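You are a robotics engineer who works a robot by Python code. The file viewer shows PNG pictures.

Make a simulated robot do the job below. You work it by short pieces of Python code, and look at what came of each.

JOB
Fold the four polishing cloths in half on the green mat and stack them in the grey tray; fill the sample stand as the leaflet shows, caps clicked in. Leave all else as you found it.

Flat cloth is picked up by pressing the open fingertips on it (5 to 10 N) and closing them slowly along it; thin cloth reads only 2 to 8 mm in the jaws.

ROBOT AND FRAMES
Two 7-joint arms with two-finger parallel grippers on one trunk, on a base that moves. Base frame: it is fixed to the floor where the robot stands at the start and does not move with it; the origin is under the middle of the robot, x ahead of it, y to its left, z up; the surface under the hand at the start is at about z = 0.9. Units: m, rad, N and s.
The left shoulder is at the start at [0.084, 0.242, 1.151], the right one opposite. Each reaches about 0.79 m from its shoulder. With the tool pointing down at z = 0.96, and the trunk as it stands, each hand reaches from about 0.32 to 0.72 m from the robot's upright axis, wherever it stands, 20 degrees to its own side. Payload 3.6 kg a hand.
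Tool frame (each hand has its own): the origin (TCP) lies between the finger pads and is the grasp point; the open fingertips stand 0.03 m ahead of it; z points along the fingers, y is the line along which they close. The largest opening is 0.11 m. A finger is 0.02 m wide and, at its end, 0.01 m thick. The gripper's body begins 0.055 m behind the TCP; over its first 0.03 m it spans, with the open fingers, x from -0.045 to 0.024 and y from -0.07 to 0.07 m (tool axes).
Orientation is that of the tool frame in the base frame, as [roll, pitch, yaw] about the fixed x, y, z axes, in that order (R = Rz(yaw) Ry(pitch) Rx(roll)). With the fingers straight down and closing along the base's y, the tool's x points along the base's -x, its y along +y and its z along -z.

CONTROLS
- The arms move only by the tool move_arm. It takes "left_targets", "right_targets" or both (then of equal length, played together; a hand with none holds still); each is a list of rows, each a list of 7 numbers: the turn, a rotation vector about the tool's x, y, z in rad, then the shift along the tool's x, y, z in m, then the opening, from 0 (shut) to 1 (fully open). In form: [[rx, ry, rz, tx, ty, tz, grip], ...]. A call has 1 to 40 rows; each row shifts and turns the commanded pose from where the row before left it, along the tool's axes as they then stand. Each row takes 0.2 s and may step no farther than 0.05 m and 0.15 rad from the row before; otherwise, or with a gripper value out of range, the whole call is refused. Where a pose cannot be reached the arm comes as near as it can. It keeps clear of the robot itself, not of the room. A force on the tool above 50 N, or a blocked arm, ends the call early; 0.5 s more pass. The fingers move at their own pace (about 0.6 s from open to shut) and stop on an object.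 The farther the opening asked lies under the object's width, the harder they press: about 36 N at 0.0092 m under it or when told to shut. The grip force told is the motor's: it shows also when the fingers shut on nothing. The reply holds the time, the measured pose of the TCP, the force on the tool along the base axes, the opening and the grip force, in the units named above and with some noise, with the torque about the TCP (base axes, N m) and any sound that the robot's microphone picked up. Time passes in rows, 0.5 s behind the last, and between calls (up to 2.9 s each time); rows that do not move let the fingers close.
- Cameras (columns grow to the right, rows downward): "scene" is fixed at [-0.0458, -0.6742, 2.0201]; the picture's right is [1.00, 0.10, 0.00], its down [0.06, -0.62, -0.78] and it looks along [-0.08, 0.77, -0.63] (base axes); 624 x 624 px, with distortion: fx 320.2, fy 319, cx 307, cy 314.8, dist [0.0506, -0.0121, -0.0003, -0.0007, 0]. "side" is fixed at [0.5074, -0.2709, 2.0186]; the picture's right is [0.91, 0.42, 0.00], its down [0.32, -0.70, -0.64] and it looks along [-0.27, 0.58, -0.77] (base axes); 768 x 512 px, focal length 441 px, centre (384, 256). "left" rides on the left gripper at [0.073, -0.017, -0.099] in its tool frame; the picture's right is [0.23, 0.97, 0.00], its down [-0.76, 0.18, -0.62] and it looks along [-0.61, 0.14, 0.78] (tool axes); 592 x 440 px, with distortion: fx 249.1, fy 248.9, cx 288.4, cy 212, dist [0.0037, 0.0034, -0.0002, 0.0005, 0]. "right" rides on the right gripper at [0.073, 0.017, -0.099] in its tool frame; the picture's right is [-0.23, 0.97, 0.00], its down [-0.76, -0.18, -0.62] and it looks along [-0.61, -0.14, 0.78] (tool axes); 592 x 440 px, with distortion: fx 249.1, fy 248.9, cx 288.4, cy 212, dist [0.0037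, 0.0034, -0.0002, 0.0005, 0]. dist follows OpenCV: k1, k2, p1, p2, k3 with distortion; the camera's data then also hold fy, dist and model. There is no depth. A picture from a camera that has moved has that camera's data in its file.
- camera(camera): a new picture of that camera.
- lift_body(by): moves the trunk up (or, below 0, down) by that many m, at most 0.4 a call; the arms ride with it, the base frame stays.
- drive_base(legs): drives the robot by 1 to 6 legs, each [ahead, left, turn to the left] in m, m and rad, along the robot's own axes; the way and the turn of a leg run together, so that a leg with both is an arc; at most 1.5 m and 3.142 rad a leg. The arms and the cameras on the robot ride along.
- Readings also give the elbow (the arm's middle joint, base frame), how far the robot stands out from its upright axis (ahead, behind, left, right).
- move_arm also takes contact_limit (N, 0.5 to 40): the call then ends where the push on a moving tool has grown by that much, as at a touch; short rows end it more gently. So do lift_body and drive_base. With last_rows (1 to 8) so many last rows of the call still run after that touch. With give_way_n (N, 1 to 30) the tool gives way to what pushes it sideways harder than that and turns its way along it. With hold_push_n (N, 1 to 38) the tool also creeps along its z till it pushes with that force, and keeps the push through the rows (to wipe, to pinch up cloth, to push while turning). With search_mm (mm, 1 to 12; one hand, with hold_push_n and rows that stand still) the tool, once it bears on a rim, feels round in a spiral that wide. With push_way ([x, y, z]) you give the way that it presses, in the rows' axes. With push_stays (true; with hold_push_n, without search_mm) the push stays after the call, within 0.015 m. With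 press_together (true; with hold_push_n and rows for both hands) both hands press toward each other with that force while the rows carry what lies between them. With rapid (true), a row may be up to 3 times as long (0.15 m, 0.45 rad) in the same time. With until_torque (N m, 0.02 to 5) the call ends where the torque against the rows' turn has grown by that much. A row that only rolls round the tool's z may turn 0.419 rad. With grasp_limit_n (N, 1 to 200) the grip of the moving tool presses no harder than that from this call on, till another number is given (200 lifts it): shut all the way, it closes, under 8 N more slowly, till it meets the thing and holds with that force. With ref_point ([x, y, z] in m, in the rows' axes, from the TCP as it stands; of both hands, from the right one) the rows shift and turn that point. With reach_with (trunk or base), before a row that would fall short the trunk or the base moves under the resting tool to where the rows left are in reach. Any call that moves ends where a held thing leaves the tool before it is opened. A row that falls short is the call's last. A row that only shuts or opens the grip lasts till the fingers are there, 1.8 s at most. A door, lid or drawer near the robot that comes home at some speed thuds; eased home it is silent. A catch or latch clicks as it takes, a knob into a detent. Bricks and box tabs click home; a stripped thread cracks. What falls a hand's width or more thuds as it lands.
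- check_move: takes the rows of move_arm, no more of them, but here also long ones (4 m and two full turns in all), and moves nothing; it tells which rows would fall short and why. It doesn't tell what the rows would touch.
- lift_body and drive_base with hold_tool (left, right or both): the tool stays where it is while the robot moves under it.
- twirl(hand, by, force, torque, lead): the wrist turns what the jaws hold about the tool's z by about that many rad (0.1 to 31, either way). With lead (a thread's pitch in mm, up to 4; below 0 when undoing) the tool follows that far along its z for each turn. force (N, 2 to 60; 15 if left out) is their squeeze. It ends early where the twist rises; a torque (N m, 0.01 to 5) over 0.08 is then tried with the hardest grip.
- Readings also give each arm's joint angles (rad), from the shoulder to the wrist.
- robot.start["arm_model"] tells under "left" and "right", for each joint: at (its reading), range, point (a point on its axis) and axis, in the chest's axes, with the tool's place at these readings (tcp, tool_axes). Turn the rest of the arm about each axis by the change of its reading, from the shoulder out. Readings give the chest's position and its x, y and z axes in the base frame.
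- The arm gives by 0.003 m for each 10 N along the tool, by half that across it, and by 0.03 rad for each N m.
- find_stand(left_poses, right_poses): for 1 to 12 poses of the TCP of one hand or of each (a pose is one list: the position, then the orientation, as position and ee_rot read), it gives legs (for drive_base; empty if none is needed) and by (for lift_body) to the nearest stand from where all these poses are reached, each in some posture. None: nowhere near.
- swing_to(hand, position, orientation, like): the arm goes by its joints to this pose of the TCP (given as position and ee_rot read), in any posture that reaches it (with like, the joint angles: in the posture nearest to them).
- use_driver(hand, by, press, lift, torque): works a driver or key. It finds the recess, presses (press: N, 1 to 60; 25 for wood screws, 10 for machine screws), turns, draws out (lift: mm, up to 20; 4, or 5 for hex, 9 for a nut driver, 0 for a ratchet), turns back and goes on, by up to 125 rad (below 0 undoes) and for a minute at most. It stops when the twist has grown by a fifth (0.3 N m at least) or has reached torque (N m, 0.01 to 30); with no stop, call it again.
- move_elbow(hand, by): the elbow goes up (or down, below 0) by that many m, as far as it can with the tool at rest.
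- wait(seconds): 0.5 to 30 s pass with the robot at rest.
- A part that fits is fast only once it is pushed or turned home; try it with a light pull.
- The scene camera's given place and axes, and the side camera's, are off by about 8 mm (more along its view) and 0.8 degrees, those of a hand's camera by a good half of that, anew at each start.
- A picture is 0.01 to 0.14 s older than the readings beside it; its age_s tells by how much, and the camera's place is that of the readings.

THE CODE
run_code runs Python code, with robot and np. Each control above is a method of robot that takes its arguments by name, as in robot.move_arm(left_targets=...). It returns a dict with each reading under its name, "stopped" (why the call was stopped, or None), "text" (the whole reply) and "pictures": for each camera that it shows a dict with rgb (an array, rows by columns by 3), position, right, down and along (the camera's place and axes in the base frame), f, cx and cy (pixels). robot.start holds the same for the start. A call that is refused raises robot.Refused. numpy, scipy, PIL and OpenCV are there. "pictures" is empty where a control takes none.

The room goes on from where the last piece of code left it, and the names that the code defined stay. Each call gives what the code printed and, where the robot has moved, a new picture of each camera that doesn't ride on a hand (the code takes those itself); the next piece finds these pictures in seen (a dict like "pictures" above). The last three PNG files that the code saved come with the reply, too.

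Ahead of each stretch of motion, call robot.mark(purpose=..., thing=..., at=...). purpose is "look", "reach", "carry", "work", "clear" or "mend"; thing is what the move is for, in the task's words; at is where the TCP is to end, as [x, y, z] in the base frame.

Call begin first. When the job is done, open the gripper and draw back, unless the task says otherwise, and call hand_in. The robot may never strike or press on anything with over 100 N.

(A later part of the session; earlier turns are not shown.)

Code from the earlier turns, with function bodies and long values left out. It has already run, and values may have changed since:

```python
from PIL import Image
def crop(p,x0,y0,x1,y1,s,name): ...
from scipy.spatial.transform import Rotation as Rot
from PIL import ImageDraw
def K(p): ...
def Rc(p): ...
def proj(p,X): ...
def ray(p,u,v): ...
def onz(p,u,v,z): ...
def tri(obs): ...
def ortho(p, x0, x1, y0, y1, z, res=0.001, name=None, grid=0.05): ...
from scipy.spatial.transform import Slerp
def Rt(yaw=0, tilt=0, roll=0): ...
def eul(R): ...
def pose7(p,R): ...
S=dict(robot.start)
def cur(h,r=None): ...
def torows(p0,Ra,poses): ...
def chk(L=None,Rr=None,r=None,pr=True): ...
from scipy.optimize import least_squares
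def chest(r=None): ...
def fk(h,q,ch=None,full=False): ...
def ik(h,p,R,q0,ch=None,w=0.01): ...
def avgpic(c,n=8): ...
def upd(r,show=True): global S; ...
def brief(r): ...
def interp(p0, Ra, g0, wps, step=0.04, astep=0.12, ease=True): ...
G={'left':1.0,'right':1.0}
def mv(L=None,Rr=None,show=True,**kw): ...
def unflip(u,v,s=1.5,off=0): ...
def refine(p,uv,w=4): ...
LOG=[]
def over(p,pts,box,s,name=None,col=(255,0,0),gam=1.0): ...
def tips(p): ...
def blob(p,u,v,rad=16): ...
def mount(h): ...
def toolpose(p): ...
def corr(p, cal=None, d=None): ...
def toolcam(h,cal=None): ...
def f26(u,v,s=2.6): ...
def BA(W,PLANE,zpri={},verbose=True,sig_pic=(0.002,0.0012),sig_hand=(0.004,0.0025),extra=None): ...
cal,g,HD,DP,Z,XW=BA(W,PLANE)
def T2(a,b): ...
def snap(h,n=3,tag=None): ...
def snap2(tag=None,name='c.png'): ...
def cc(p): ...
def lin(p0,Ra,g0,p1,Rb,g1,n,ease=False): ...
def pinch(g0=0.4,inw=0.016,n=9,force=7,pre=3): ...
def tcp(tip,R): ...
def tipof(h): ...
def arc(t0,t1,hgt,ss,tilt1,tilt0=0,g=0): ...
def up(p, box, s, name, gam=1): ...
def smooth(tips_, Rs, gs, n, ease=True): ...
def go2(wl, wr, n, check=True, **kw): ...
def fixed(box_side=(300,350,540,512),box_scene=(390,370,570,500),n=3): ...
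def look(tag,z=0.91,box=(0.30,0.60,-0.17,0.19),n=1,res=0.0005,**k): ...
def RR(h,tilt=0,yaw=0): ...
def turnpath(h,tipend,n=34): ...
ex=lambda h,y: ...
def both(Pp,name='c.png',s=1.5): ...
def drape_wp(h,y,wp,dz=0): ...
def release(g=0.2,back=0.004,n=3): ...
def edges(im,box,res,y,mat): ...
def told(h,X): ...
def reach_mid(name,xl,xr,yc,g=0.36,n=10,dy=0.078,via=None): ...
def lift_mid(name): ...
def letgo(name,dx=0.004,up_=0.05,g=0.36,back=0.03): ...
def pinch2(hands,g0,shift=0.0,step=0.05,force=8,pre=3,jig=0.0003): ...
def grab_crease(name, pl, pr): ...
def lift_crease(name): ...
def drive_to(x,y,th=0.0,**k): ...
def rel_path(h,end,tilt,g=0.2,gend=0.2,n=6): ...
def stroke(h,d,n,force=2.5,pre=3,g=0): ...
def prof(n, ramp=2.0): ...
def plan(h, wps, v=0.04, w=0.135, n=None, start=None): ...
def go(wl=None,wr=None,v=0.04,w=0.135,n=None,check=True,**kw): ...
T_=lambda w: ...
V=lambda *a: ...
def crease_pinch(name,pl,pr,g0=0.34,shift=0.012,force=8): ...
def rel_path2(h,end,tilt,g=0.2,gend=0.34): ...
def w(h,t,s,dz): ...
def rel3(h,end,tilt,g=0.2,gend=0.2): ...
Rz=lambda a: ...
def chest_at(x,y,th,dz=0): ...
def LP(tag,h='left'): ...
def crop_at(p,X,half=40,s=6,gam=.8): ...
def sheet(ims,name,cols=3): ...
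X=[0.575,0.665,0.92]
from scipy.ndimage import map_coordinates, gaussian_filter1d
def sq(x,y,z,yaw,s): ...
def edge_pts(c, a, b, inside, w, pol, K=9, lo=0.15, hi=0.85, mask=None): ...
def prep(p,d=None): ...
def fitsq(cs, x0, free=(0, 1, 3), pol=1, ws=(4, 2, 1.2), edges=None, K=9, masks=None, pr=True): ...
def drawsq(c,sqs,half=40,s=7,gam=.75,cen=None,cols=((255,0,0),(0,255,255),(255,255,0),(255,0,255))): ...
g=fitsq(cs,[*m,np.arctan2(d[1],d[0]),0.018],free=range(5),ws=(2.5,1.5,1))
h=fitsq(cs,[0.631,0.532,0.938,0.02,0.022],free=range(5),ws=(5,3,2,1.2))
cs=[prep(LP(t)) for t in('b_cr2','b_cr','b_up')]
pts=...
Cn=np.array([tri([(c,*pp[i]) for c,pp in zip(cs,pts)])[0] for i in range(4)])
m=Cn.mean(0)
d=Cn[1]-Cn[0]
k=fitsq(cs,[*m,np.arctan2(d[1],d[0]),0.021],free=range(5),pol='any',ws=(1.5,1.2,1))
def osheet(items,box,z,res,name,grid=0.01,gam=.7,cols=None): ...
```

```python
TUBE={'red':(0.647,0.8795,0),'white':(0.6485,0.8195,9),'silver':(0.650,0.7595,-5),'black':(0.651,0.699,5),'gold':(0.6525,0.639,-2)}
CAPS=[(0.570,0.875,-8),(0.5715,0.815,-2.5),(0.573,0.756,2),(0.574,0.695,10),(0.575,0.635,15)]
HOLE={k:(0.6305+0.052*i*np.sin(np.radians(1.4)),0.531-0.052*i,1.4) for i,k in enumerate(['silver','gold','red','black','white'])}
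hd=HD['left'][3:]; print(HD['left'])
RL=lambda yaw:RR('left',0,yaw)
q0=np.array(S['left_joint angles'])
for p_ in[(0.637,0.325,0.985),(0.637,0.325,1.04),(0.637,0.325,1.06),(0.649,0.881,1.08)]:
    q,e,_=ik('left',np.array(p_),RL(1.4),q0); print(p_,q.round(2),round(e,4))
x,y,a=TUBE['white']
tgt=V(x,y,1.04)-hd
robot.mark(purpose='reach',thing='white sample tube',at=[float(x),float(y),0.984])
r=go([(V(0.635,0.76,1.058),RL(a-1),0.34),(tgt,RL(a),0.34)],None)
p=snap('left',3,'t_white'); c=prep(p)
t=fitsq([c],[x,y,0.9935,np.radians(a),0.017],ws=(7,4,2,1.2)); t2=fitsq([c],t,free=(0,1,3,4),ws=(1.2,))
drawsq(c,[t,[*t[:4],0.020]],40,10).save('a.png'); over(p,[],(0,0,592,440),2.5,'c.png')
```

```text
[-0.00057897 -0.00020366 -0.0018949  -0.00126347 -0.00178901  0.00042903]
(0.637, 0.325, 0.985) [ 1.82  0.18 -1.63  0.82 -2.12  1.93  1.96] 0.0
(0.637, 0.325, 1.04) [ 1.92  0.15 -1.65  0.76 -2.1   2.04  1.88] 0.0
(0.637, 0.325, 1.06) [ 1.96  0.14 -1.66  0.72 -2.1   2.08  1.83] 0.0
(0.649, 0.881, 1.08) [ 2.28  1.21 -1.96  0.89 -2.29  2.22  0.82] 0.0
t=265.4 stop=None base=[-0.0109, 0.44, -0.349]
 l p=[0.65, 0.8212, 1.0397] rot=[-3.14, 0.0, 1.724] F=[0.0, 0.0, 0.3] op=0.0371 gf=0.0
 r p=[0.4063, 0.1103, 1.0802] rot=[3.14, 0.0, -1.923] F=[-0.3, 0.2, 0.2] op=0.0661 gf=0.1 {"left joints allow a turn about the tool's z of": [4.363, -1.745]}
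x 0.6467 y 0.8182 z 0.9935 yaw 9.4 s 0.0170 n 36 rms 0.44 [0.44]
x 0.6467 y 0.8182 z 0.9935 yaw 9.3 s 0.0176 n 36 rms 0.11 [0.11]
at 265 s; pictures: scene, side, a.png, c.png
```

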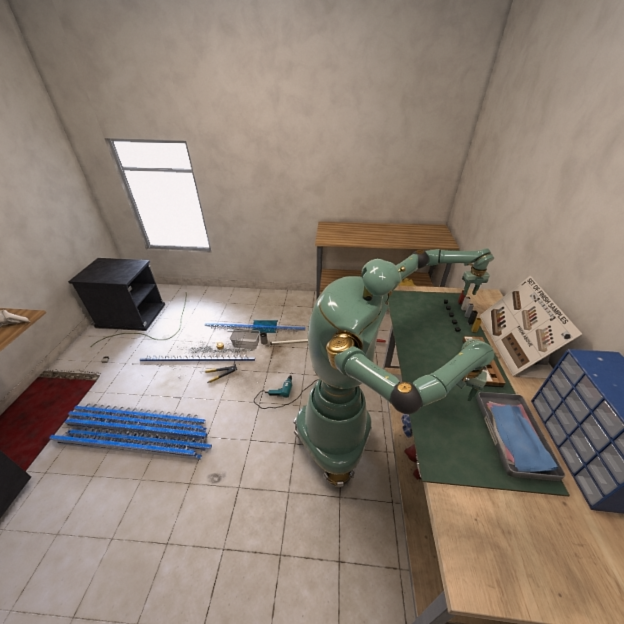

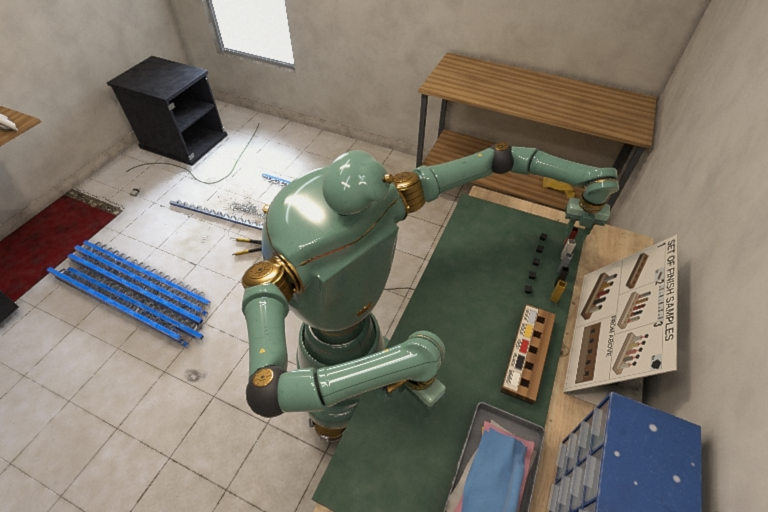

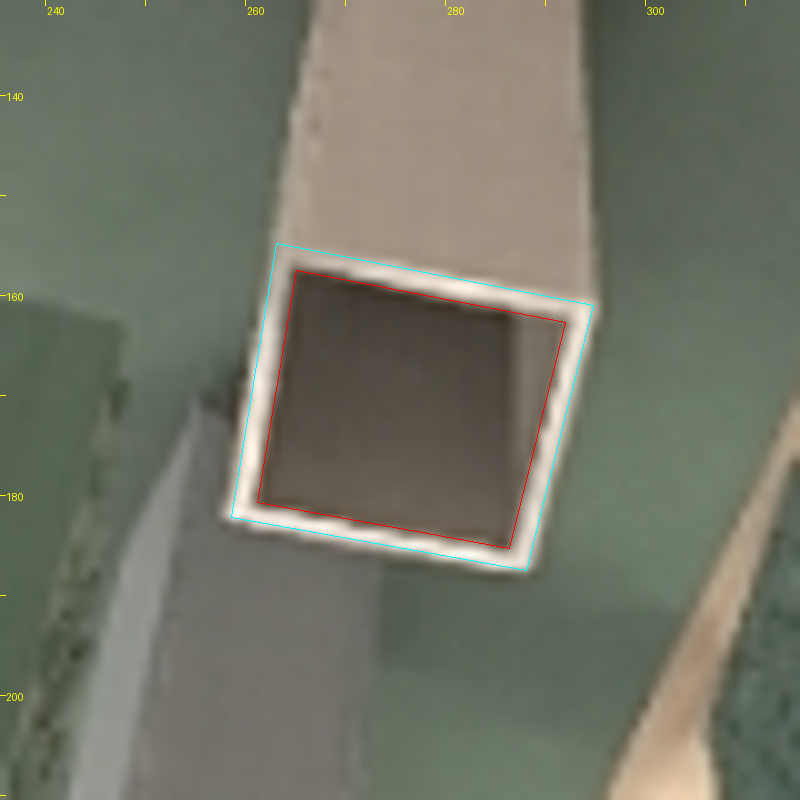

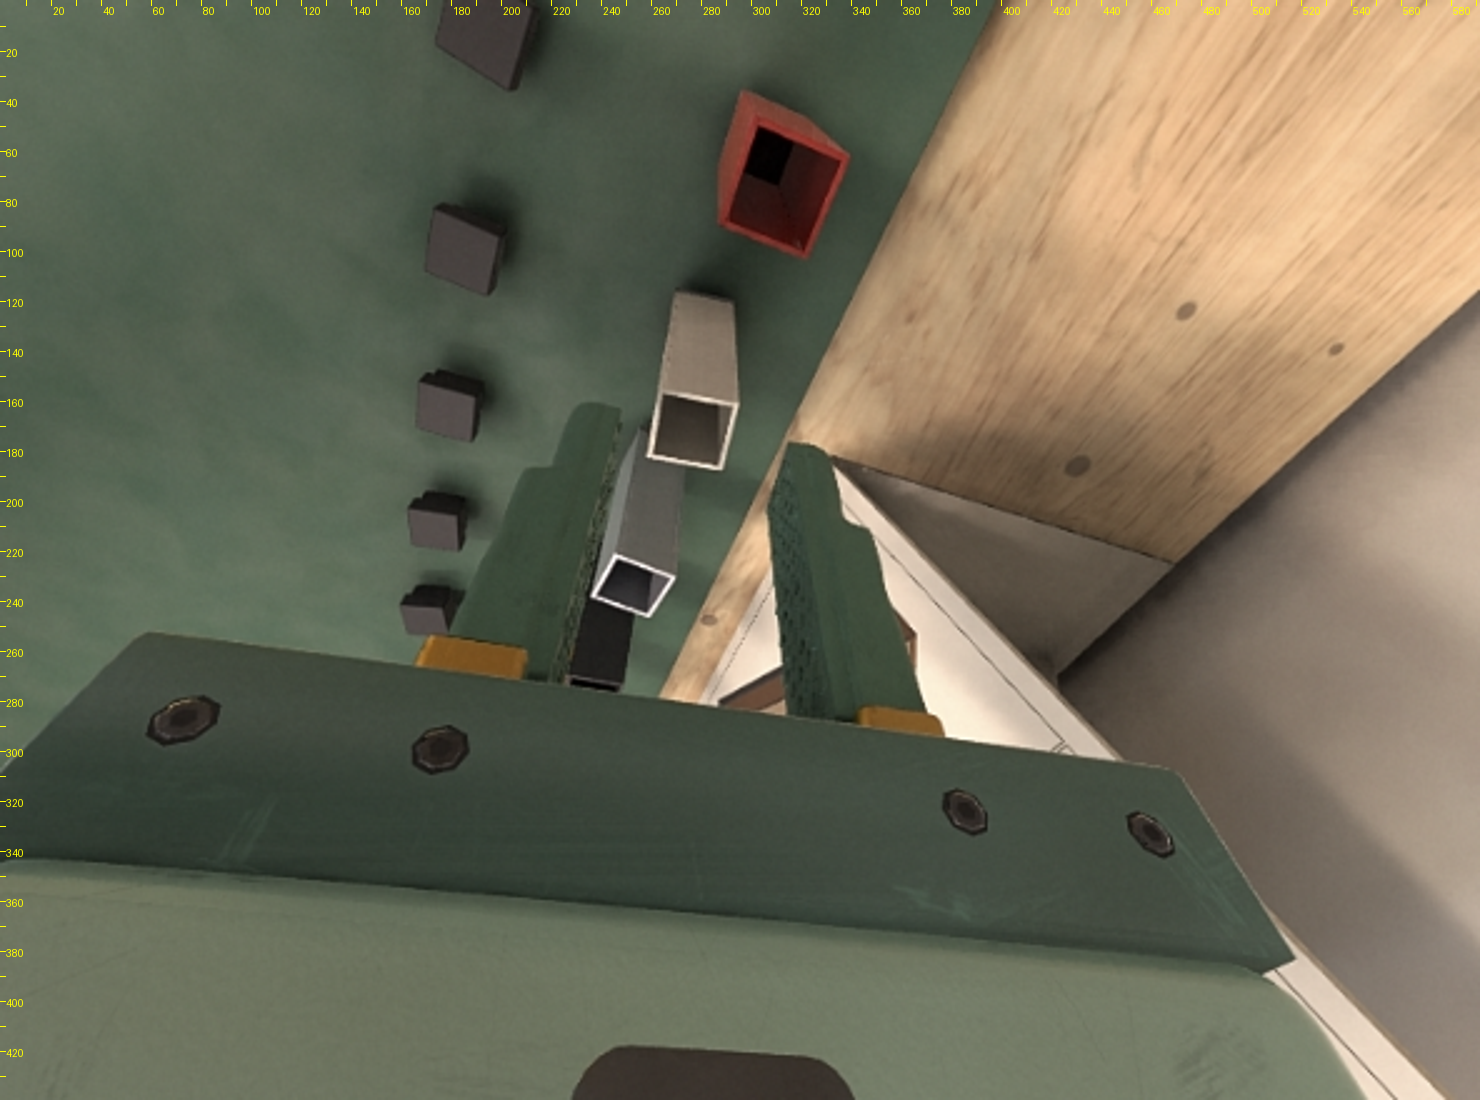

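```python
ZT=0.9935
def grasp_tube(name,t,g=0.13):
    P=V(t[0],t[1],ZT-0.010)-hd; R=RL(np.degrees(t[3]))
    robot.mark(purpose='reach',thing=name+' sample tube',at=P.tolist())
    L=plan('left',[(P+[0,0,0.035],R,0.33),(P,R,0.30)],v=0.018)
    L+=[(P,R,0.30),(P,R,g),(P,R,g)]
    return mv(L,None)
r=grasp_tube('white',t)
p=snap('left',3,'g_white'); over(p,[],(200,70,380,290),5,'c.png',gam=.8)
```

```text
t=267.4 stop=None base=[-0.0108, 0.44, -0.349]
 l p=[0.6478, 0.8196, 0.9829] rot=[3.14, -0.002, 1.737] F=[-0.2, 0.1, 0.1] op=0.0203 gf=22.8
 r p=[0.4063, 0.1103, 1.0802] rot=[3.14, 0.0, -1.923] F=[-0.3, 0.2, 0.1] op=0.0661 gf=0.1 {'left_mean force': [-0.05, -0.01, 0.07], 'right_mean force': [-0.27, 0.23, 0.1], "left joints allow a turn about the tool's z of": [4.363, -1.571]}
at 267 s; pictures: scene, side, c.png
```

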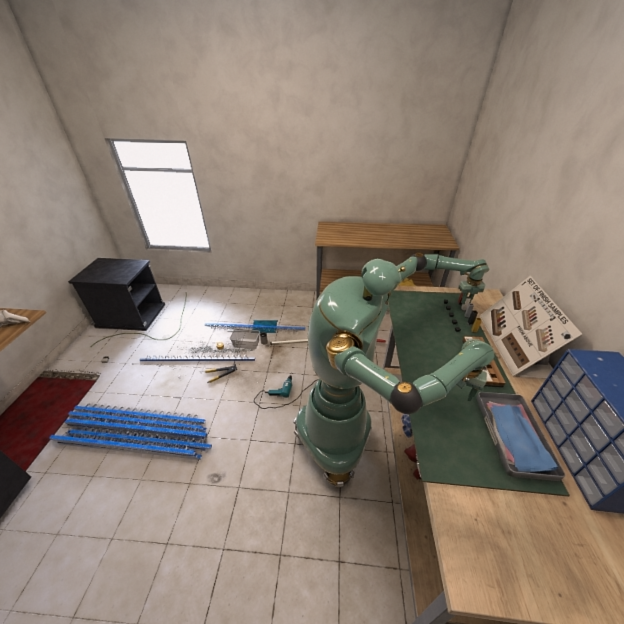

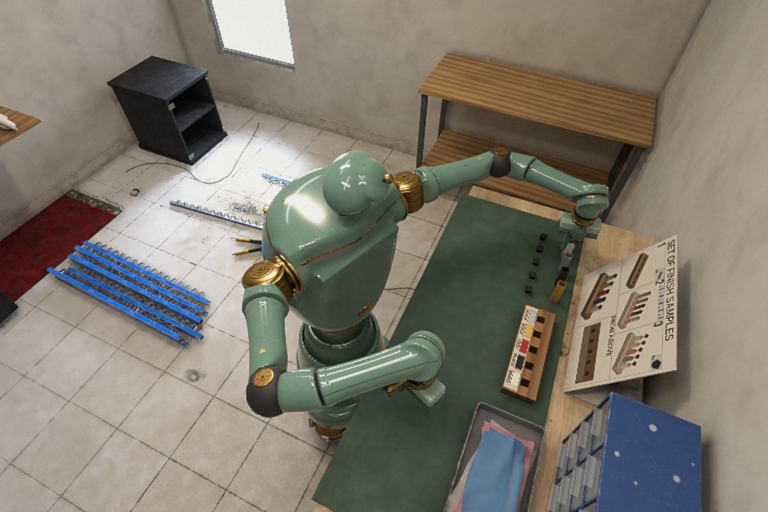

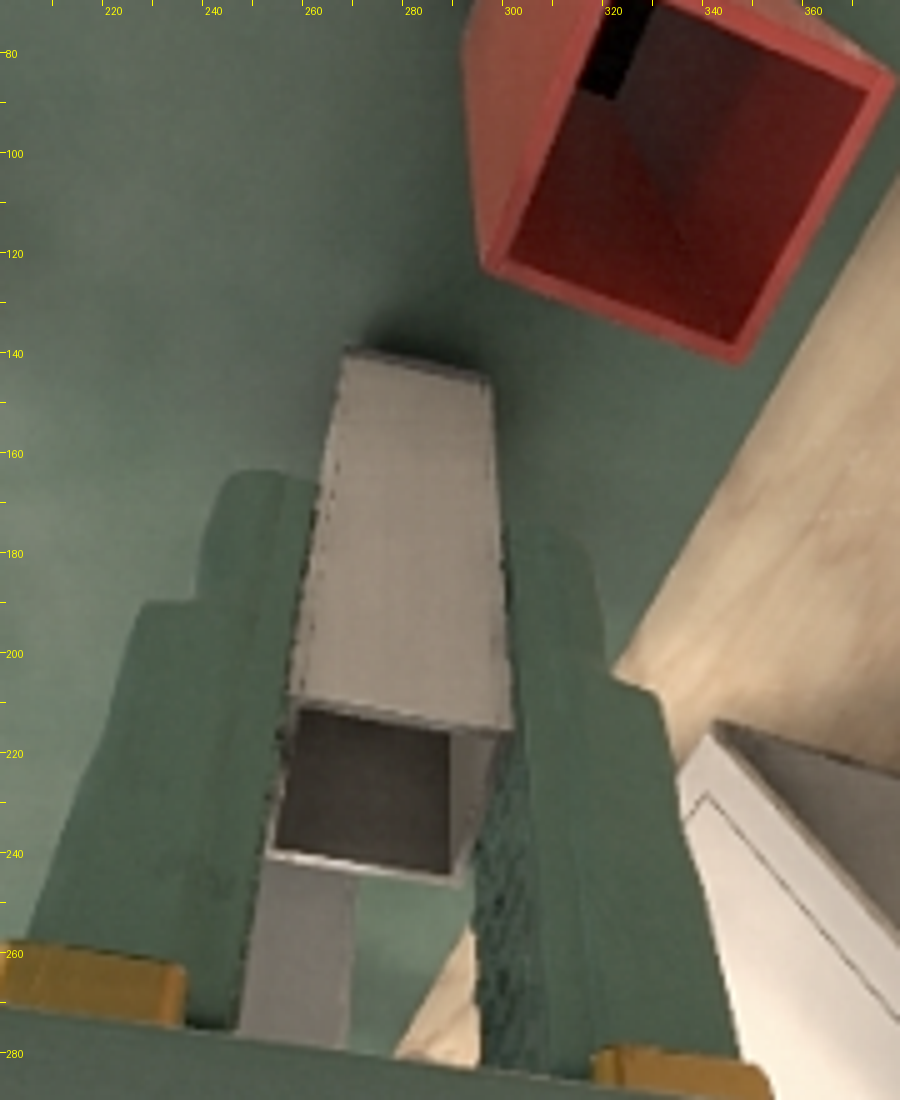

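```python
c=prep(p); tp,tR=c['tp'],c['tR']
print(tp)
def tool(c,X): return (np.atleast_2d(X)-c['tp'])@c['tR']
for nm,uv,z in[('botL',(268.2,138.6),0.908),('botR',(298,144.8),0.908),('topL',(257.5,208.8),ZT),('topR',(302.3,215.3),ZT),('farL',(252.3,241.3),ZT),('farR',(293,247),ZT)]:
    print(nm,(tool(c,onz(c,*uv,z))*1000).round(1))
# red tube top from two near views gives the true top height
c0=prep(LP('t_white'))
x,y,a=TUBE['red']
r1=fitsq([c0],[x-.002,y-.001,ZT,0,0.0176],ws=(6,3,1.5)); r2=fitsq([c],r1,ws=(6,3,1.5)); r3=fitsq([c0,c],r2,free=range(5),ws=(3,2,1.2))
sheet([drawsq(c0,[r3,[*r3[:4],0.02]],60,6),drawsq(c,[r3,[*r3[:4],0.02]],60,6)],'a.png')
```

```text
[0.64612676 0.8189134  0.9832176 ]
botL [[  6.9 -10.6  75.2]]
botR [[ 7.  11.  75.3]]
topL [[ 10.2 -10.5 -10.3]]
topR [[ 10.8   9.3 -10.2]]
farL [[ -9.9 -10.1 -10.3]]
farR [[ -9.5   9.9 -10.3]]
x 0.6452 y 0.8766 z 0.9935 yaw 1.5 s 0.0176 n 36 rms 0.15 [0.15]
x 0.6447 y 0.8772 z 0.9935 yaw 1.6 s 0.0176 n 36 rms 0.23 [0.23]
x 0.6460 y 0.8762 z 0.9883 yaw 1.6 s 0.0185 n 72 rms 0.33 [0.41, 0.22]
at 267 s; pictures: a.png
```

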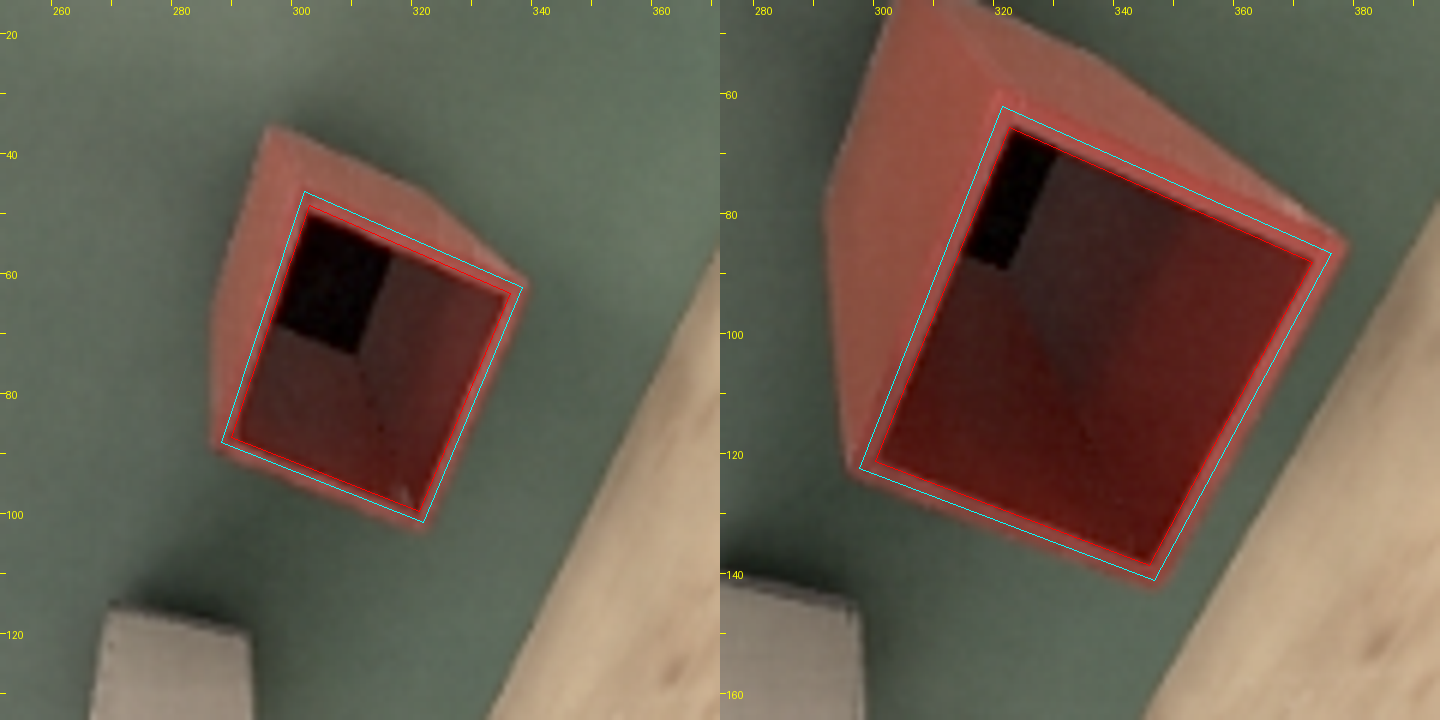

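```python
pa=LP('y_m2'); pb=LP('b_cr2')
sheet([crop_at(pa,[0.647,0.8795,0.915],32,12,.6),crop_at(pb,[0.6525,0.639,0.915],32,12,.6)],'a.png')
for cx_ in (c0,c):
    a_=fitsq([cx_],[0.645,0.877,ZT,0.028,0.0176],free=(0,1,3,4),ws=(3,1.5,1.2),K=15)
    b_=fitsq([cx_],[*a_[:4],0.0202],free=(0,1,3,4),pol=(-1,1,1),ws=(1.5,1.2),K=15,edges=[[0,1,2,3]])
    print(cx_['position'])
over(pa,[],(440,240,592,420),5.5,'b.png',gam=.7)
```

```text
x 0.6452 y 0.8766 z 0.9935 yaw 1.6 s 0.0177 n 60 rms 0.08 [0.08]
x 0.6453 y 0.8765 z 0.9935 yaw 1.2 s 0.0208 n 60 rms 0.19 [0.19]
[0.6250864  0.89472039 1.13537377]
x 0.6447 y 0.8772 z 0.9935 yaw 1.6 s 0.0174 n 60 rms 0.07 [0.07]
x 0.6446 y 0.8772 z 0.9935 yaw 1.7 s 0.0202 n 60 rms 0.24 [0.24]
[0.62153972 0.89248655 1.07869909]
at 267 s; pictures: a.png, b.png
```

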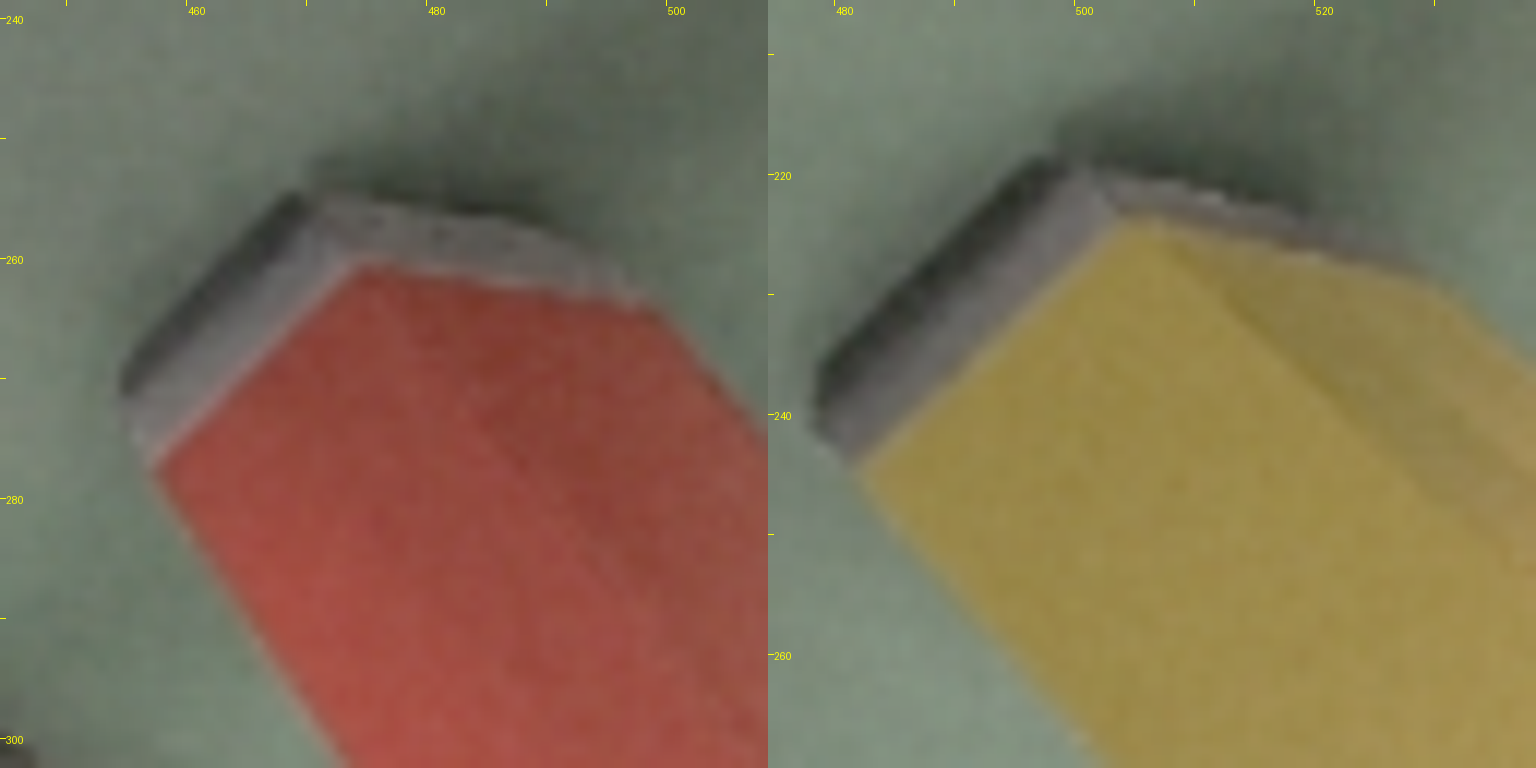

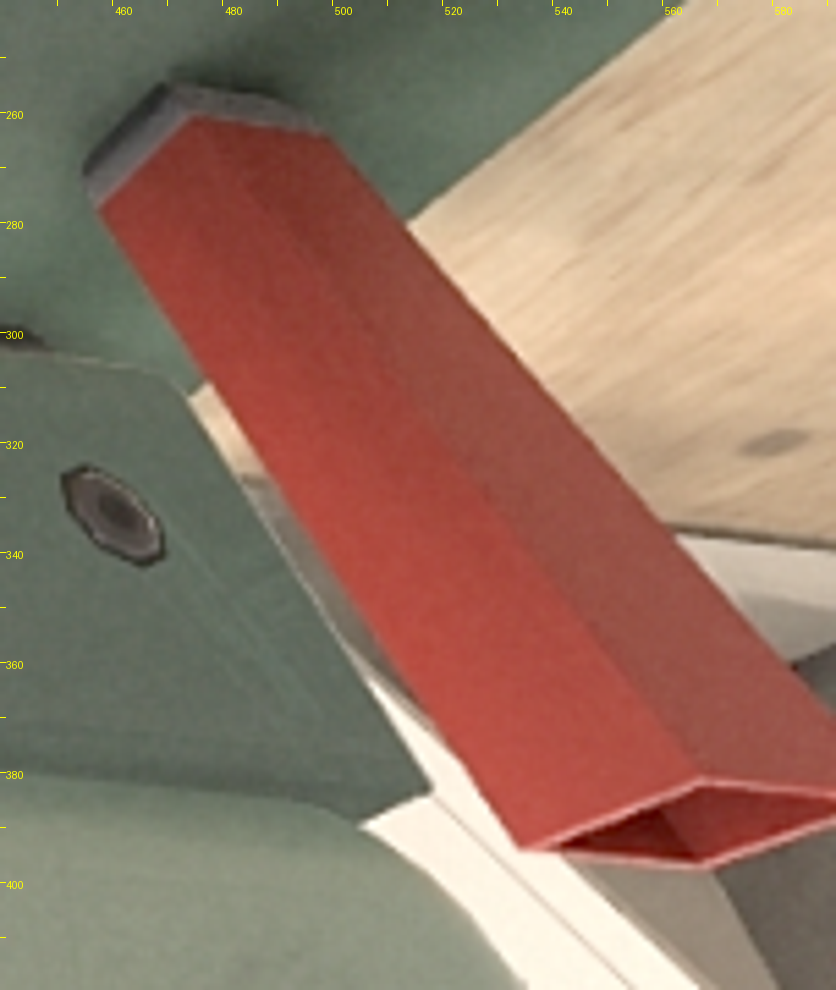

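```python
ca=cc(pa)
obs={'A1':(457.3,277.7),'B1':(474.7,260.3),'C1':(499.5,264.3),'A2':(533.5,394),'B2':(567.3,380.7),'D2':(567.5,397.5),'A0':(454.7,269.3),'B0':(469.3,254.3),'C0':(488,256.3)}
idx={'A':2,'B':1,'C':0,'D':3}
def f(v):
    x,y,a,s,zt,f_,cf=v; r=[]
    for k,uv in obs.items():
        z={'0':0.908,'1':0.908+f_,'2':zt}[k[1]]; ss=s-2*cf if k[1]=='0' else s
        r+=list(proj(ca,sq(x,y,z,a,ss)[idx[k[0]]])[0]-uv)
    return np.array(r)
s_=least_squares(f,[0.647,0.879,0.02,0.021,0.99,0.006,0.002],x_scale=0.001); print(s_.x.round(4),f(s_.x).round(1))
print(ca['position'])
```

```text
[0.6454 0.8804 0.0277 0.0205 0.9911 0.0081 0.0018] [-0.1  0.1 -0.4  0.3  0.  -0.1  0.1  0.2  0.2 -0.1 -0.2 -0.2  0.4 -0.9
 -0.7 -0.1  0.7  0.8]
[0.47223521 0.99739099 1.03648871]
at 267 s; pictures: none, as the robot has not moved
```

```python
ZT=0.9905; ZH=0.936; TS_=0.0207
def carry_tube(name,off=(0,0),zb=0.075,gap=0.007):
    p0,R0_=cur('left'); x,y,a=HOLE[name]; R=RL(a); g=G['left']
    P=V(x,y,ZH+gap+zb)-hd-R@V(off[0],off[1],0)
    robot.mark(purpose='carry',thing=name+' sample tube',at=[float(P[0]),float(P[1]),0.989])
    dy=p0[1]-P[1]
    wp=[(p0+[0,0,0.045],R0_,g),(p0+[-0.001,-0.008,0.092],R0_,g),(V(p0[0]-0.003,p0[1]-0.04,1.086),R0_,g)]
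    if p0[1]>0.68: wp+=[(V((p0[0]+P[0])/2,0.615,1.084),Slerp([0,1],Rot.from_matrix([R0_,R]))(0.6).as_matrix(),g)]
    wp+=[(P+[0,0.012,0.028],R,g),(P,R,g)]
    return go(wp,None,v=0.04)
r=carry_tube('white',off=(-0.002,0))
p=snap('left',3,'h_white'); over(p,[],(200,40,380,260),5,'c.png',gam=.8); over(p,[],(0,0,592,440),2,'b.png')
```

```text
t=271.4 stop=None base=[-0.0108, 0.44, -0.349]
 l p=[0.6374, 0.3266, 1.0177] rot=[3.14, 0.0, 1.595] F=[-0.1, -0.1, 0.0] op=0.0203 gf=23.2
 r p=[0.4063, 0.1102, 1.0803] rot=[3.14, 0.0, -1.921] F=[-0.2, 0.1, 0.0] op=0.0661 gf=0.1 {"left joints allow a turn about the tool's z of": [4.887, -1.222]}
at 271 s; pictures: scene, side, c.png, b.png
```

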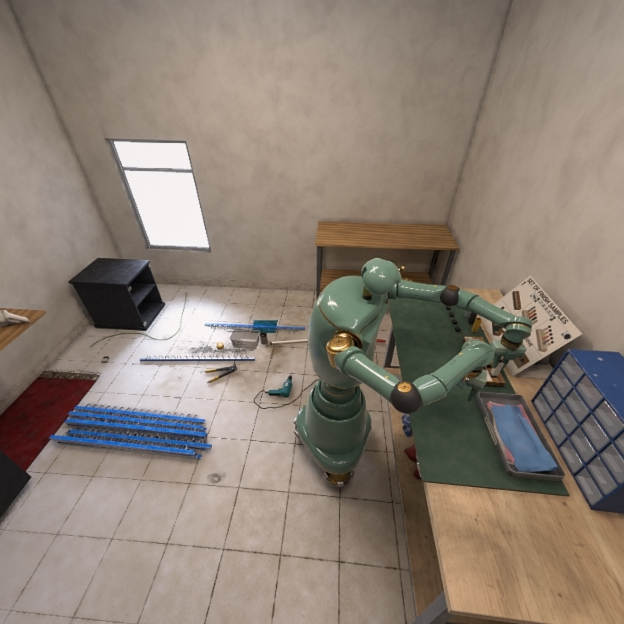

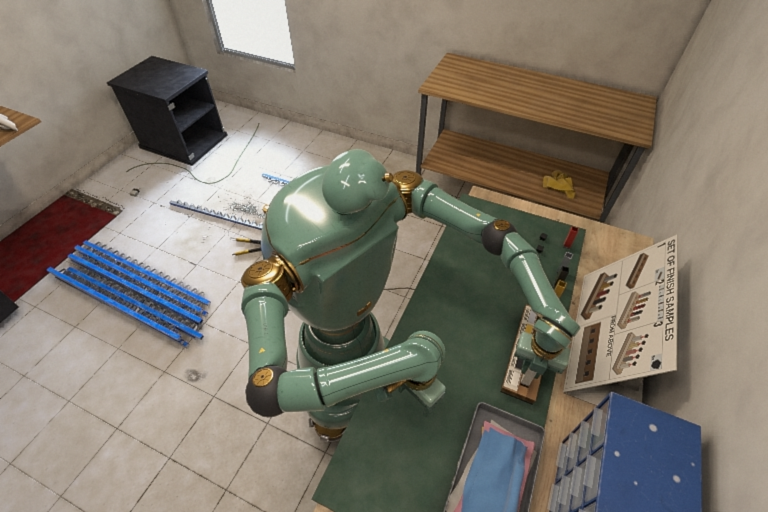

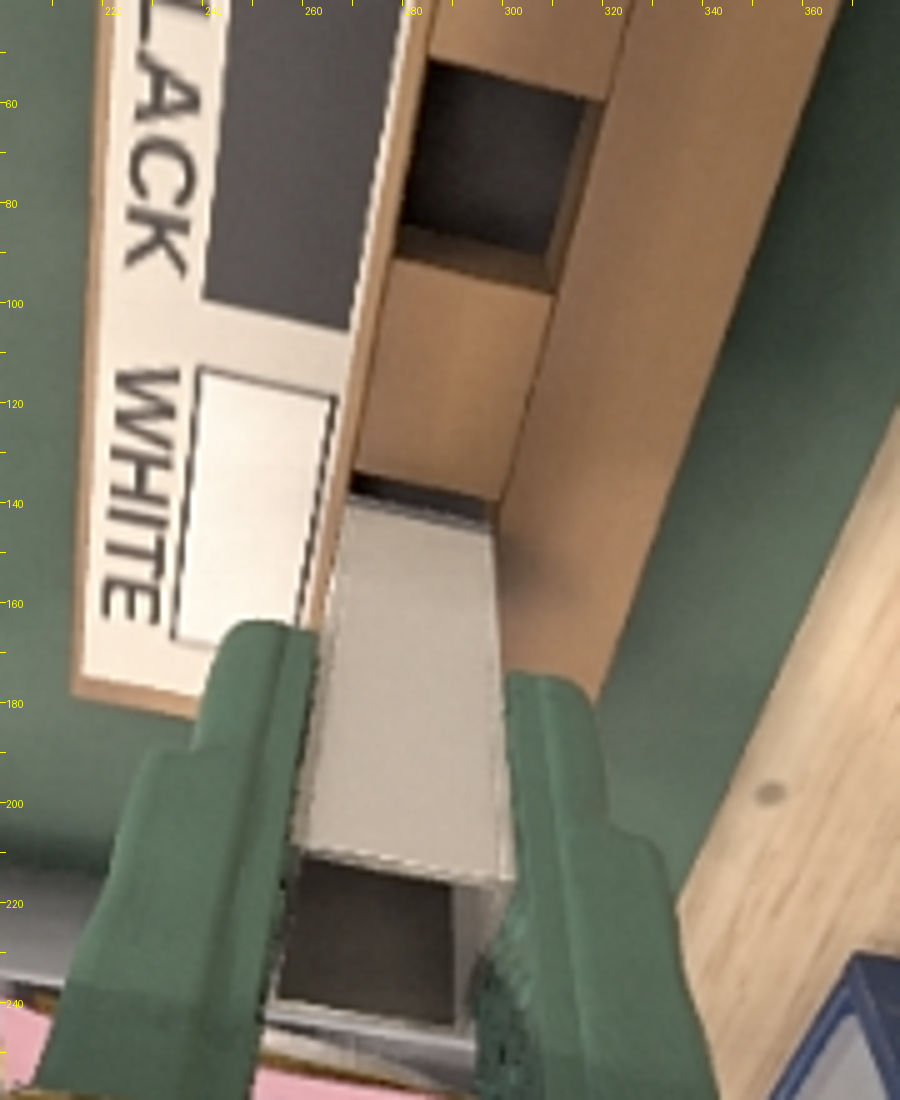

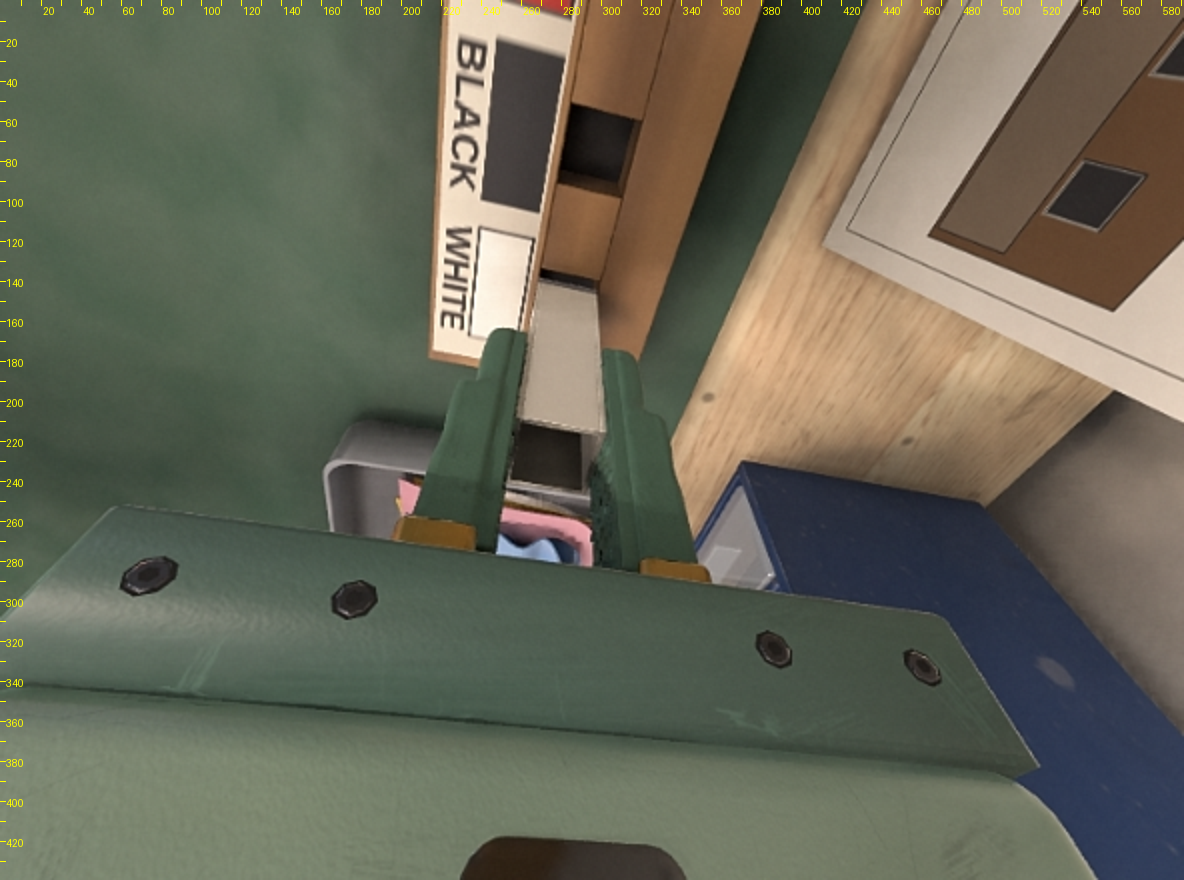

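```python
c=prep(p); print(c['tp'],c['position'])
hb=fitsq([c],[*HOLE['black'][:2],ZH,0.025,0.0225],free=(0,1,3,4),ws=(6,3,1.5,1.2),K=15)
def near_edge(c,h,z):
    C=sq(h[0],h[1],z,h[3],h[4]); e=edge_pts(c,C[0],C[1],C.mean(0),4,1,K=11)
    return np.array([onz(c,*q,z) for t,q,n,m in e])
hw=[hb[0]+0.052*np.sin(hb[3]),hb[1]-0.052*np.cos(hb[3]),ZH,hb[3],hb[4]]
E=near_edge(c,hw,ZH); print(E.mean(0), 'pitch',hb[1]+hb[4]/2-E[:,1].mean())
cs0=prep(LP('s0')); hs=fitsq([cs0],[*HOLE['silver'][:2],ZH,0.025,0.0225],free=(0,1,3,4),ws=(4,2,1.2),K=15)
cb=prep(LP('b_tr7')); print(cb['position'])
hh=[fitsq([cb],[*HOLE[k][:2],ZH,0.025,0.0225],free=(0,1,3,4),ws=(4,2,1.2),K=15) for k in('silver','gold','red','black')]
cb=prep(LP('b_up')); print(cb['position'])
hh=[fitsq([cb],[*HOLE[k][:2],ZH,0.025,0.0225],free=(0,1,3,4),ws=(3,2,1.2),K=15) for k in('silver','gold','red')]
for nm,uv,z in[('botL',(268.2,138.0),0.908+0.003+c['tp'][2]-0.9832),('botR',(298,144.2),0.908+0.003+c['tp'][2]-0.9832)]:
    X=onz(c,*uv,z); print(nm,X.round(4),(tool(c,X)*1000).round(1))
drawsq(c,[hw,hb],60,7,cen=[hw[0],hw[1]+0.03,ZH]).save('a.png')
```

```text
[0.63575357 0.32591982 1.01804626] [0.62185231 0.40240462 1.1133934 ]
x 0.6360 y 0.3746 z 0.9360 yaw 1.4 s 0.0228 n 60 rms 0.10 [0.1]
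[0.63692532 0.33428023 0.936     ] pitch 0.05176580914587409
x 0.6293 y 0.5304 z 0.9360 yaw 1.5 s 0.0227 n 60 rms 0.09 [0.09]
[0.43836116 0.47533036 1.15581721]
x 0.6261 y 0.5293 z 0.9360 yaw 1.4 s 0.0228 n 60 rms 0.28 [0.28]
x 0.6277 y 0.4777 z 0.9360 yaw 1.6 s 0.0224 n 60 rms 0.10 [0.1]
x 0.6291 y 0.4260 z 0.9360 yaw 1.8 s 0.0227 n 60 rms 0.08 [0.08]
x 0.6307 y 0.3743 z 0.9360 yaw 1.7 s 0.0227 n 60 rms 0.06 [0.06]
[0.4794256  0.702793   1.19315041]
x 0.6314 y 0.5310 z 0.9360 yaw 0.8 s 0.0229 n 60 rms 0.11 [0.11]
x 0.6328 y 0.4790 z 0.9360 yaw 2.3 s 0.0227 n 60 rms 0.09 [0.09]
x 0.6342 y 0.4269 z 0.9360 yaw 1.8 s 0.0227 n 60 rms 0.10 [0.1]
botL [0.6249 0.3343 0.9458] [[  8.6 -10.7  72.2]]
botR [0.6462 0.3349 0.9458] [[ 8.7 10.5 72.2]]
at 271 s; pictures: a.png
```

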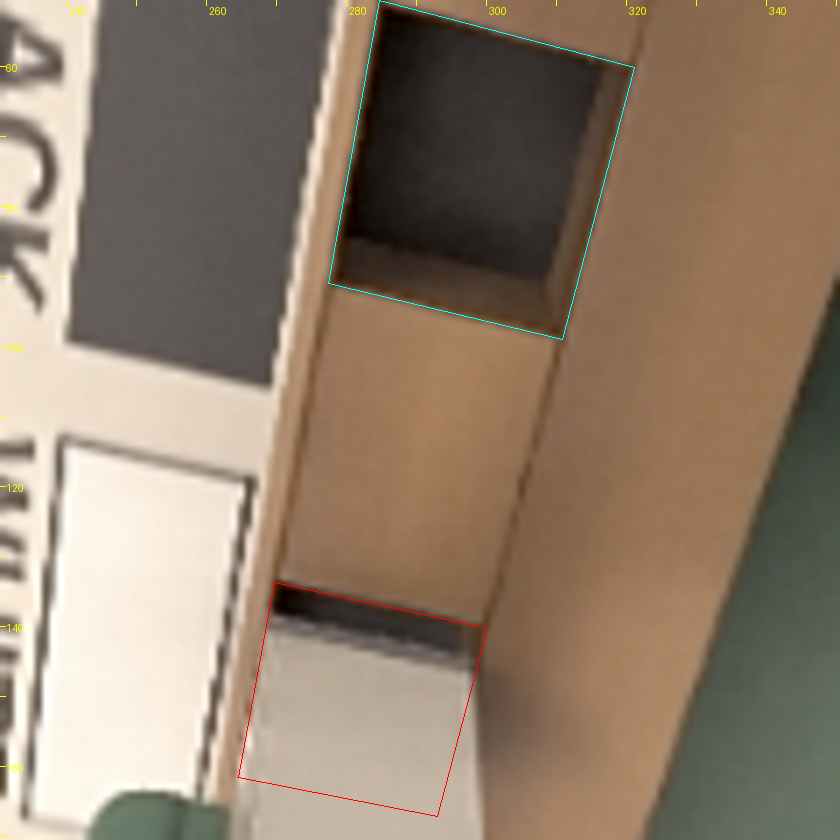

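```python
def insert(name,dxy,depth=0.040,lim=4,dyaw=0):
    p0,R0_=cur('left'); g=G['left']; d=V(dxy[0],dxy[1],0); R=Rz(np.radians(dyaw))@R0_
    robot.mark(purpose='carry',thing=name+' sample tube',at=(p0+d+[0,0,-0.031]).tolist())
    L=[(p0+d*0.8+[0,0,-0.002],R,g)]+[(p0+d+[0,0,-z],R,g) for z in np.arange(0.005,depth+1e-6,0.0045)]
    return mv(L,None,contact_limit=lim)
r=insert('white',(0.0015,-0.0013))
print(r['text'])
p=snap('left',3,'i_white'); over(p,[],(200,40,380,260),5,'c.png',gam=.8)
```

```text
t=273.6 stop=stopped in row 9 (left hand): the force on the tool changed by as much as was asked; the commanded pose now lies on the row's line, as far along as the tool got base=[-0.0108, 0.44, -0.349]
 l p=[0.6385, 0.325, 0.9917] rot=[3.14, -0.002, 1.595] F=[0.3, 1.0, -0.4] op=0.0203 gf=22.6
 r p=[0.4062, 0.1102, 1.0803] rot=[3.14, 0.0, -1.923] F=[-0.3, 0.1, 0.0] op=0.0661 gf=0.0 {"left joints allow a turn about the tool's z of": [4.887, -1.222], 'stopped in row 9 (left hand)': "the force on the tool changed by as much as was asked; the commanded pose now lies on the row's line, as far along as the tool got"}
t: 273.6
left_position: [0.6385, 0.325, 0.9917]
left_ee_rot: [3.14, -0.002, 1.595]
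left_wrist_force: [0.3, 1.0, -0.4]
left_torque: [0.1, -0.02, 0.03]
left_opening: 0.0203
left_grip_force: 22.6
left_joint angles: [1.798, 0.173, -1.564, 0.799, -2.199, 1.977, 1.929]
left_elbow: [0.454, 0.5479, 1.169]
right_position: [0.4062, 0.1102, 1.0803]
right_ee_rot: [3.14, 0.0, -1.923]
right_wrist_force: [-0.3, 0.1, 0.0]
right_torque: [0.0, -0.06, 0.01]
right_opening: 0.0661
right_grip_force: 0.0
right_joint angles: [2.018, 0.618, -1.566, 1.684, -2.053, 2.108, 1.927]
right_elbow: [0.174, -0.058, 1.225]
left joints allow a turn about the tool's z of: [4.887, -1.222]
trunk travel left (down, up): [-0.269, 0.494]
robot x, y, heading: [-0.0108, 0.44, -0.349]
stands out: [0.71, 0.3, 0.33, 0.46]
chest position: [0.0507, 0.414, 1.156]
chest axes: [[0.9224, -0.3433, -0.1768], [0.3488, 0.9372, 0.0], [0.1657, -0.0617, 0.9842]]
stopped in row 9 (left hand): the force on the tool changed by as much as was asked; the commanded pose now lies on the row's line, as far along as the tool got
at 274 s; pictures: scene, side, c.png
```

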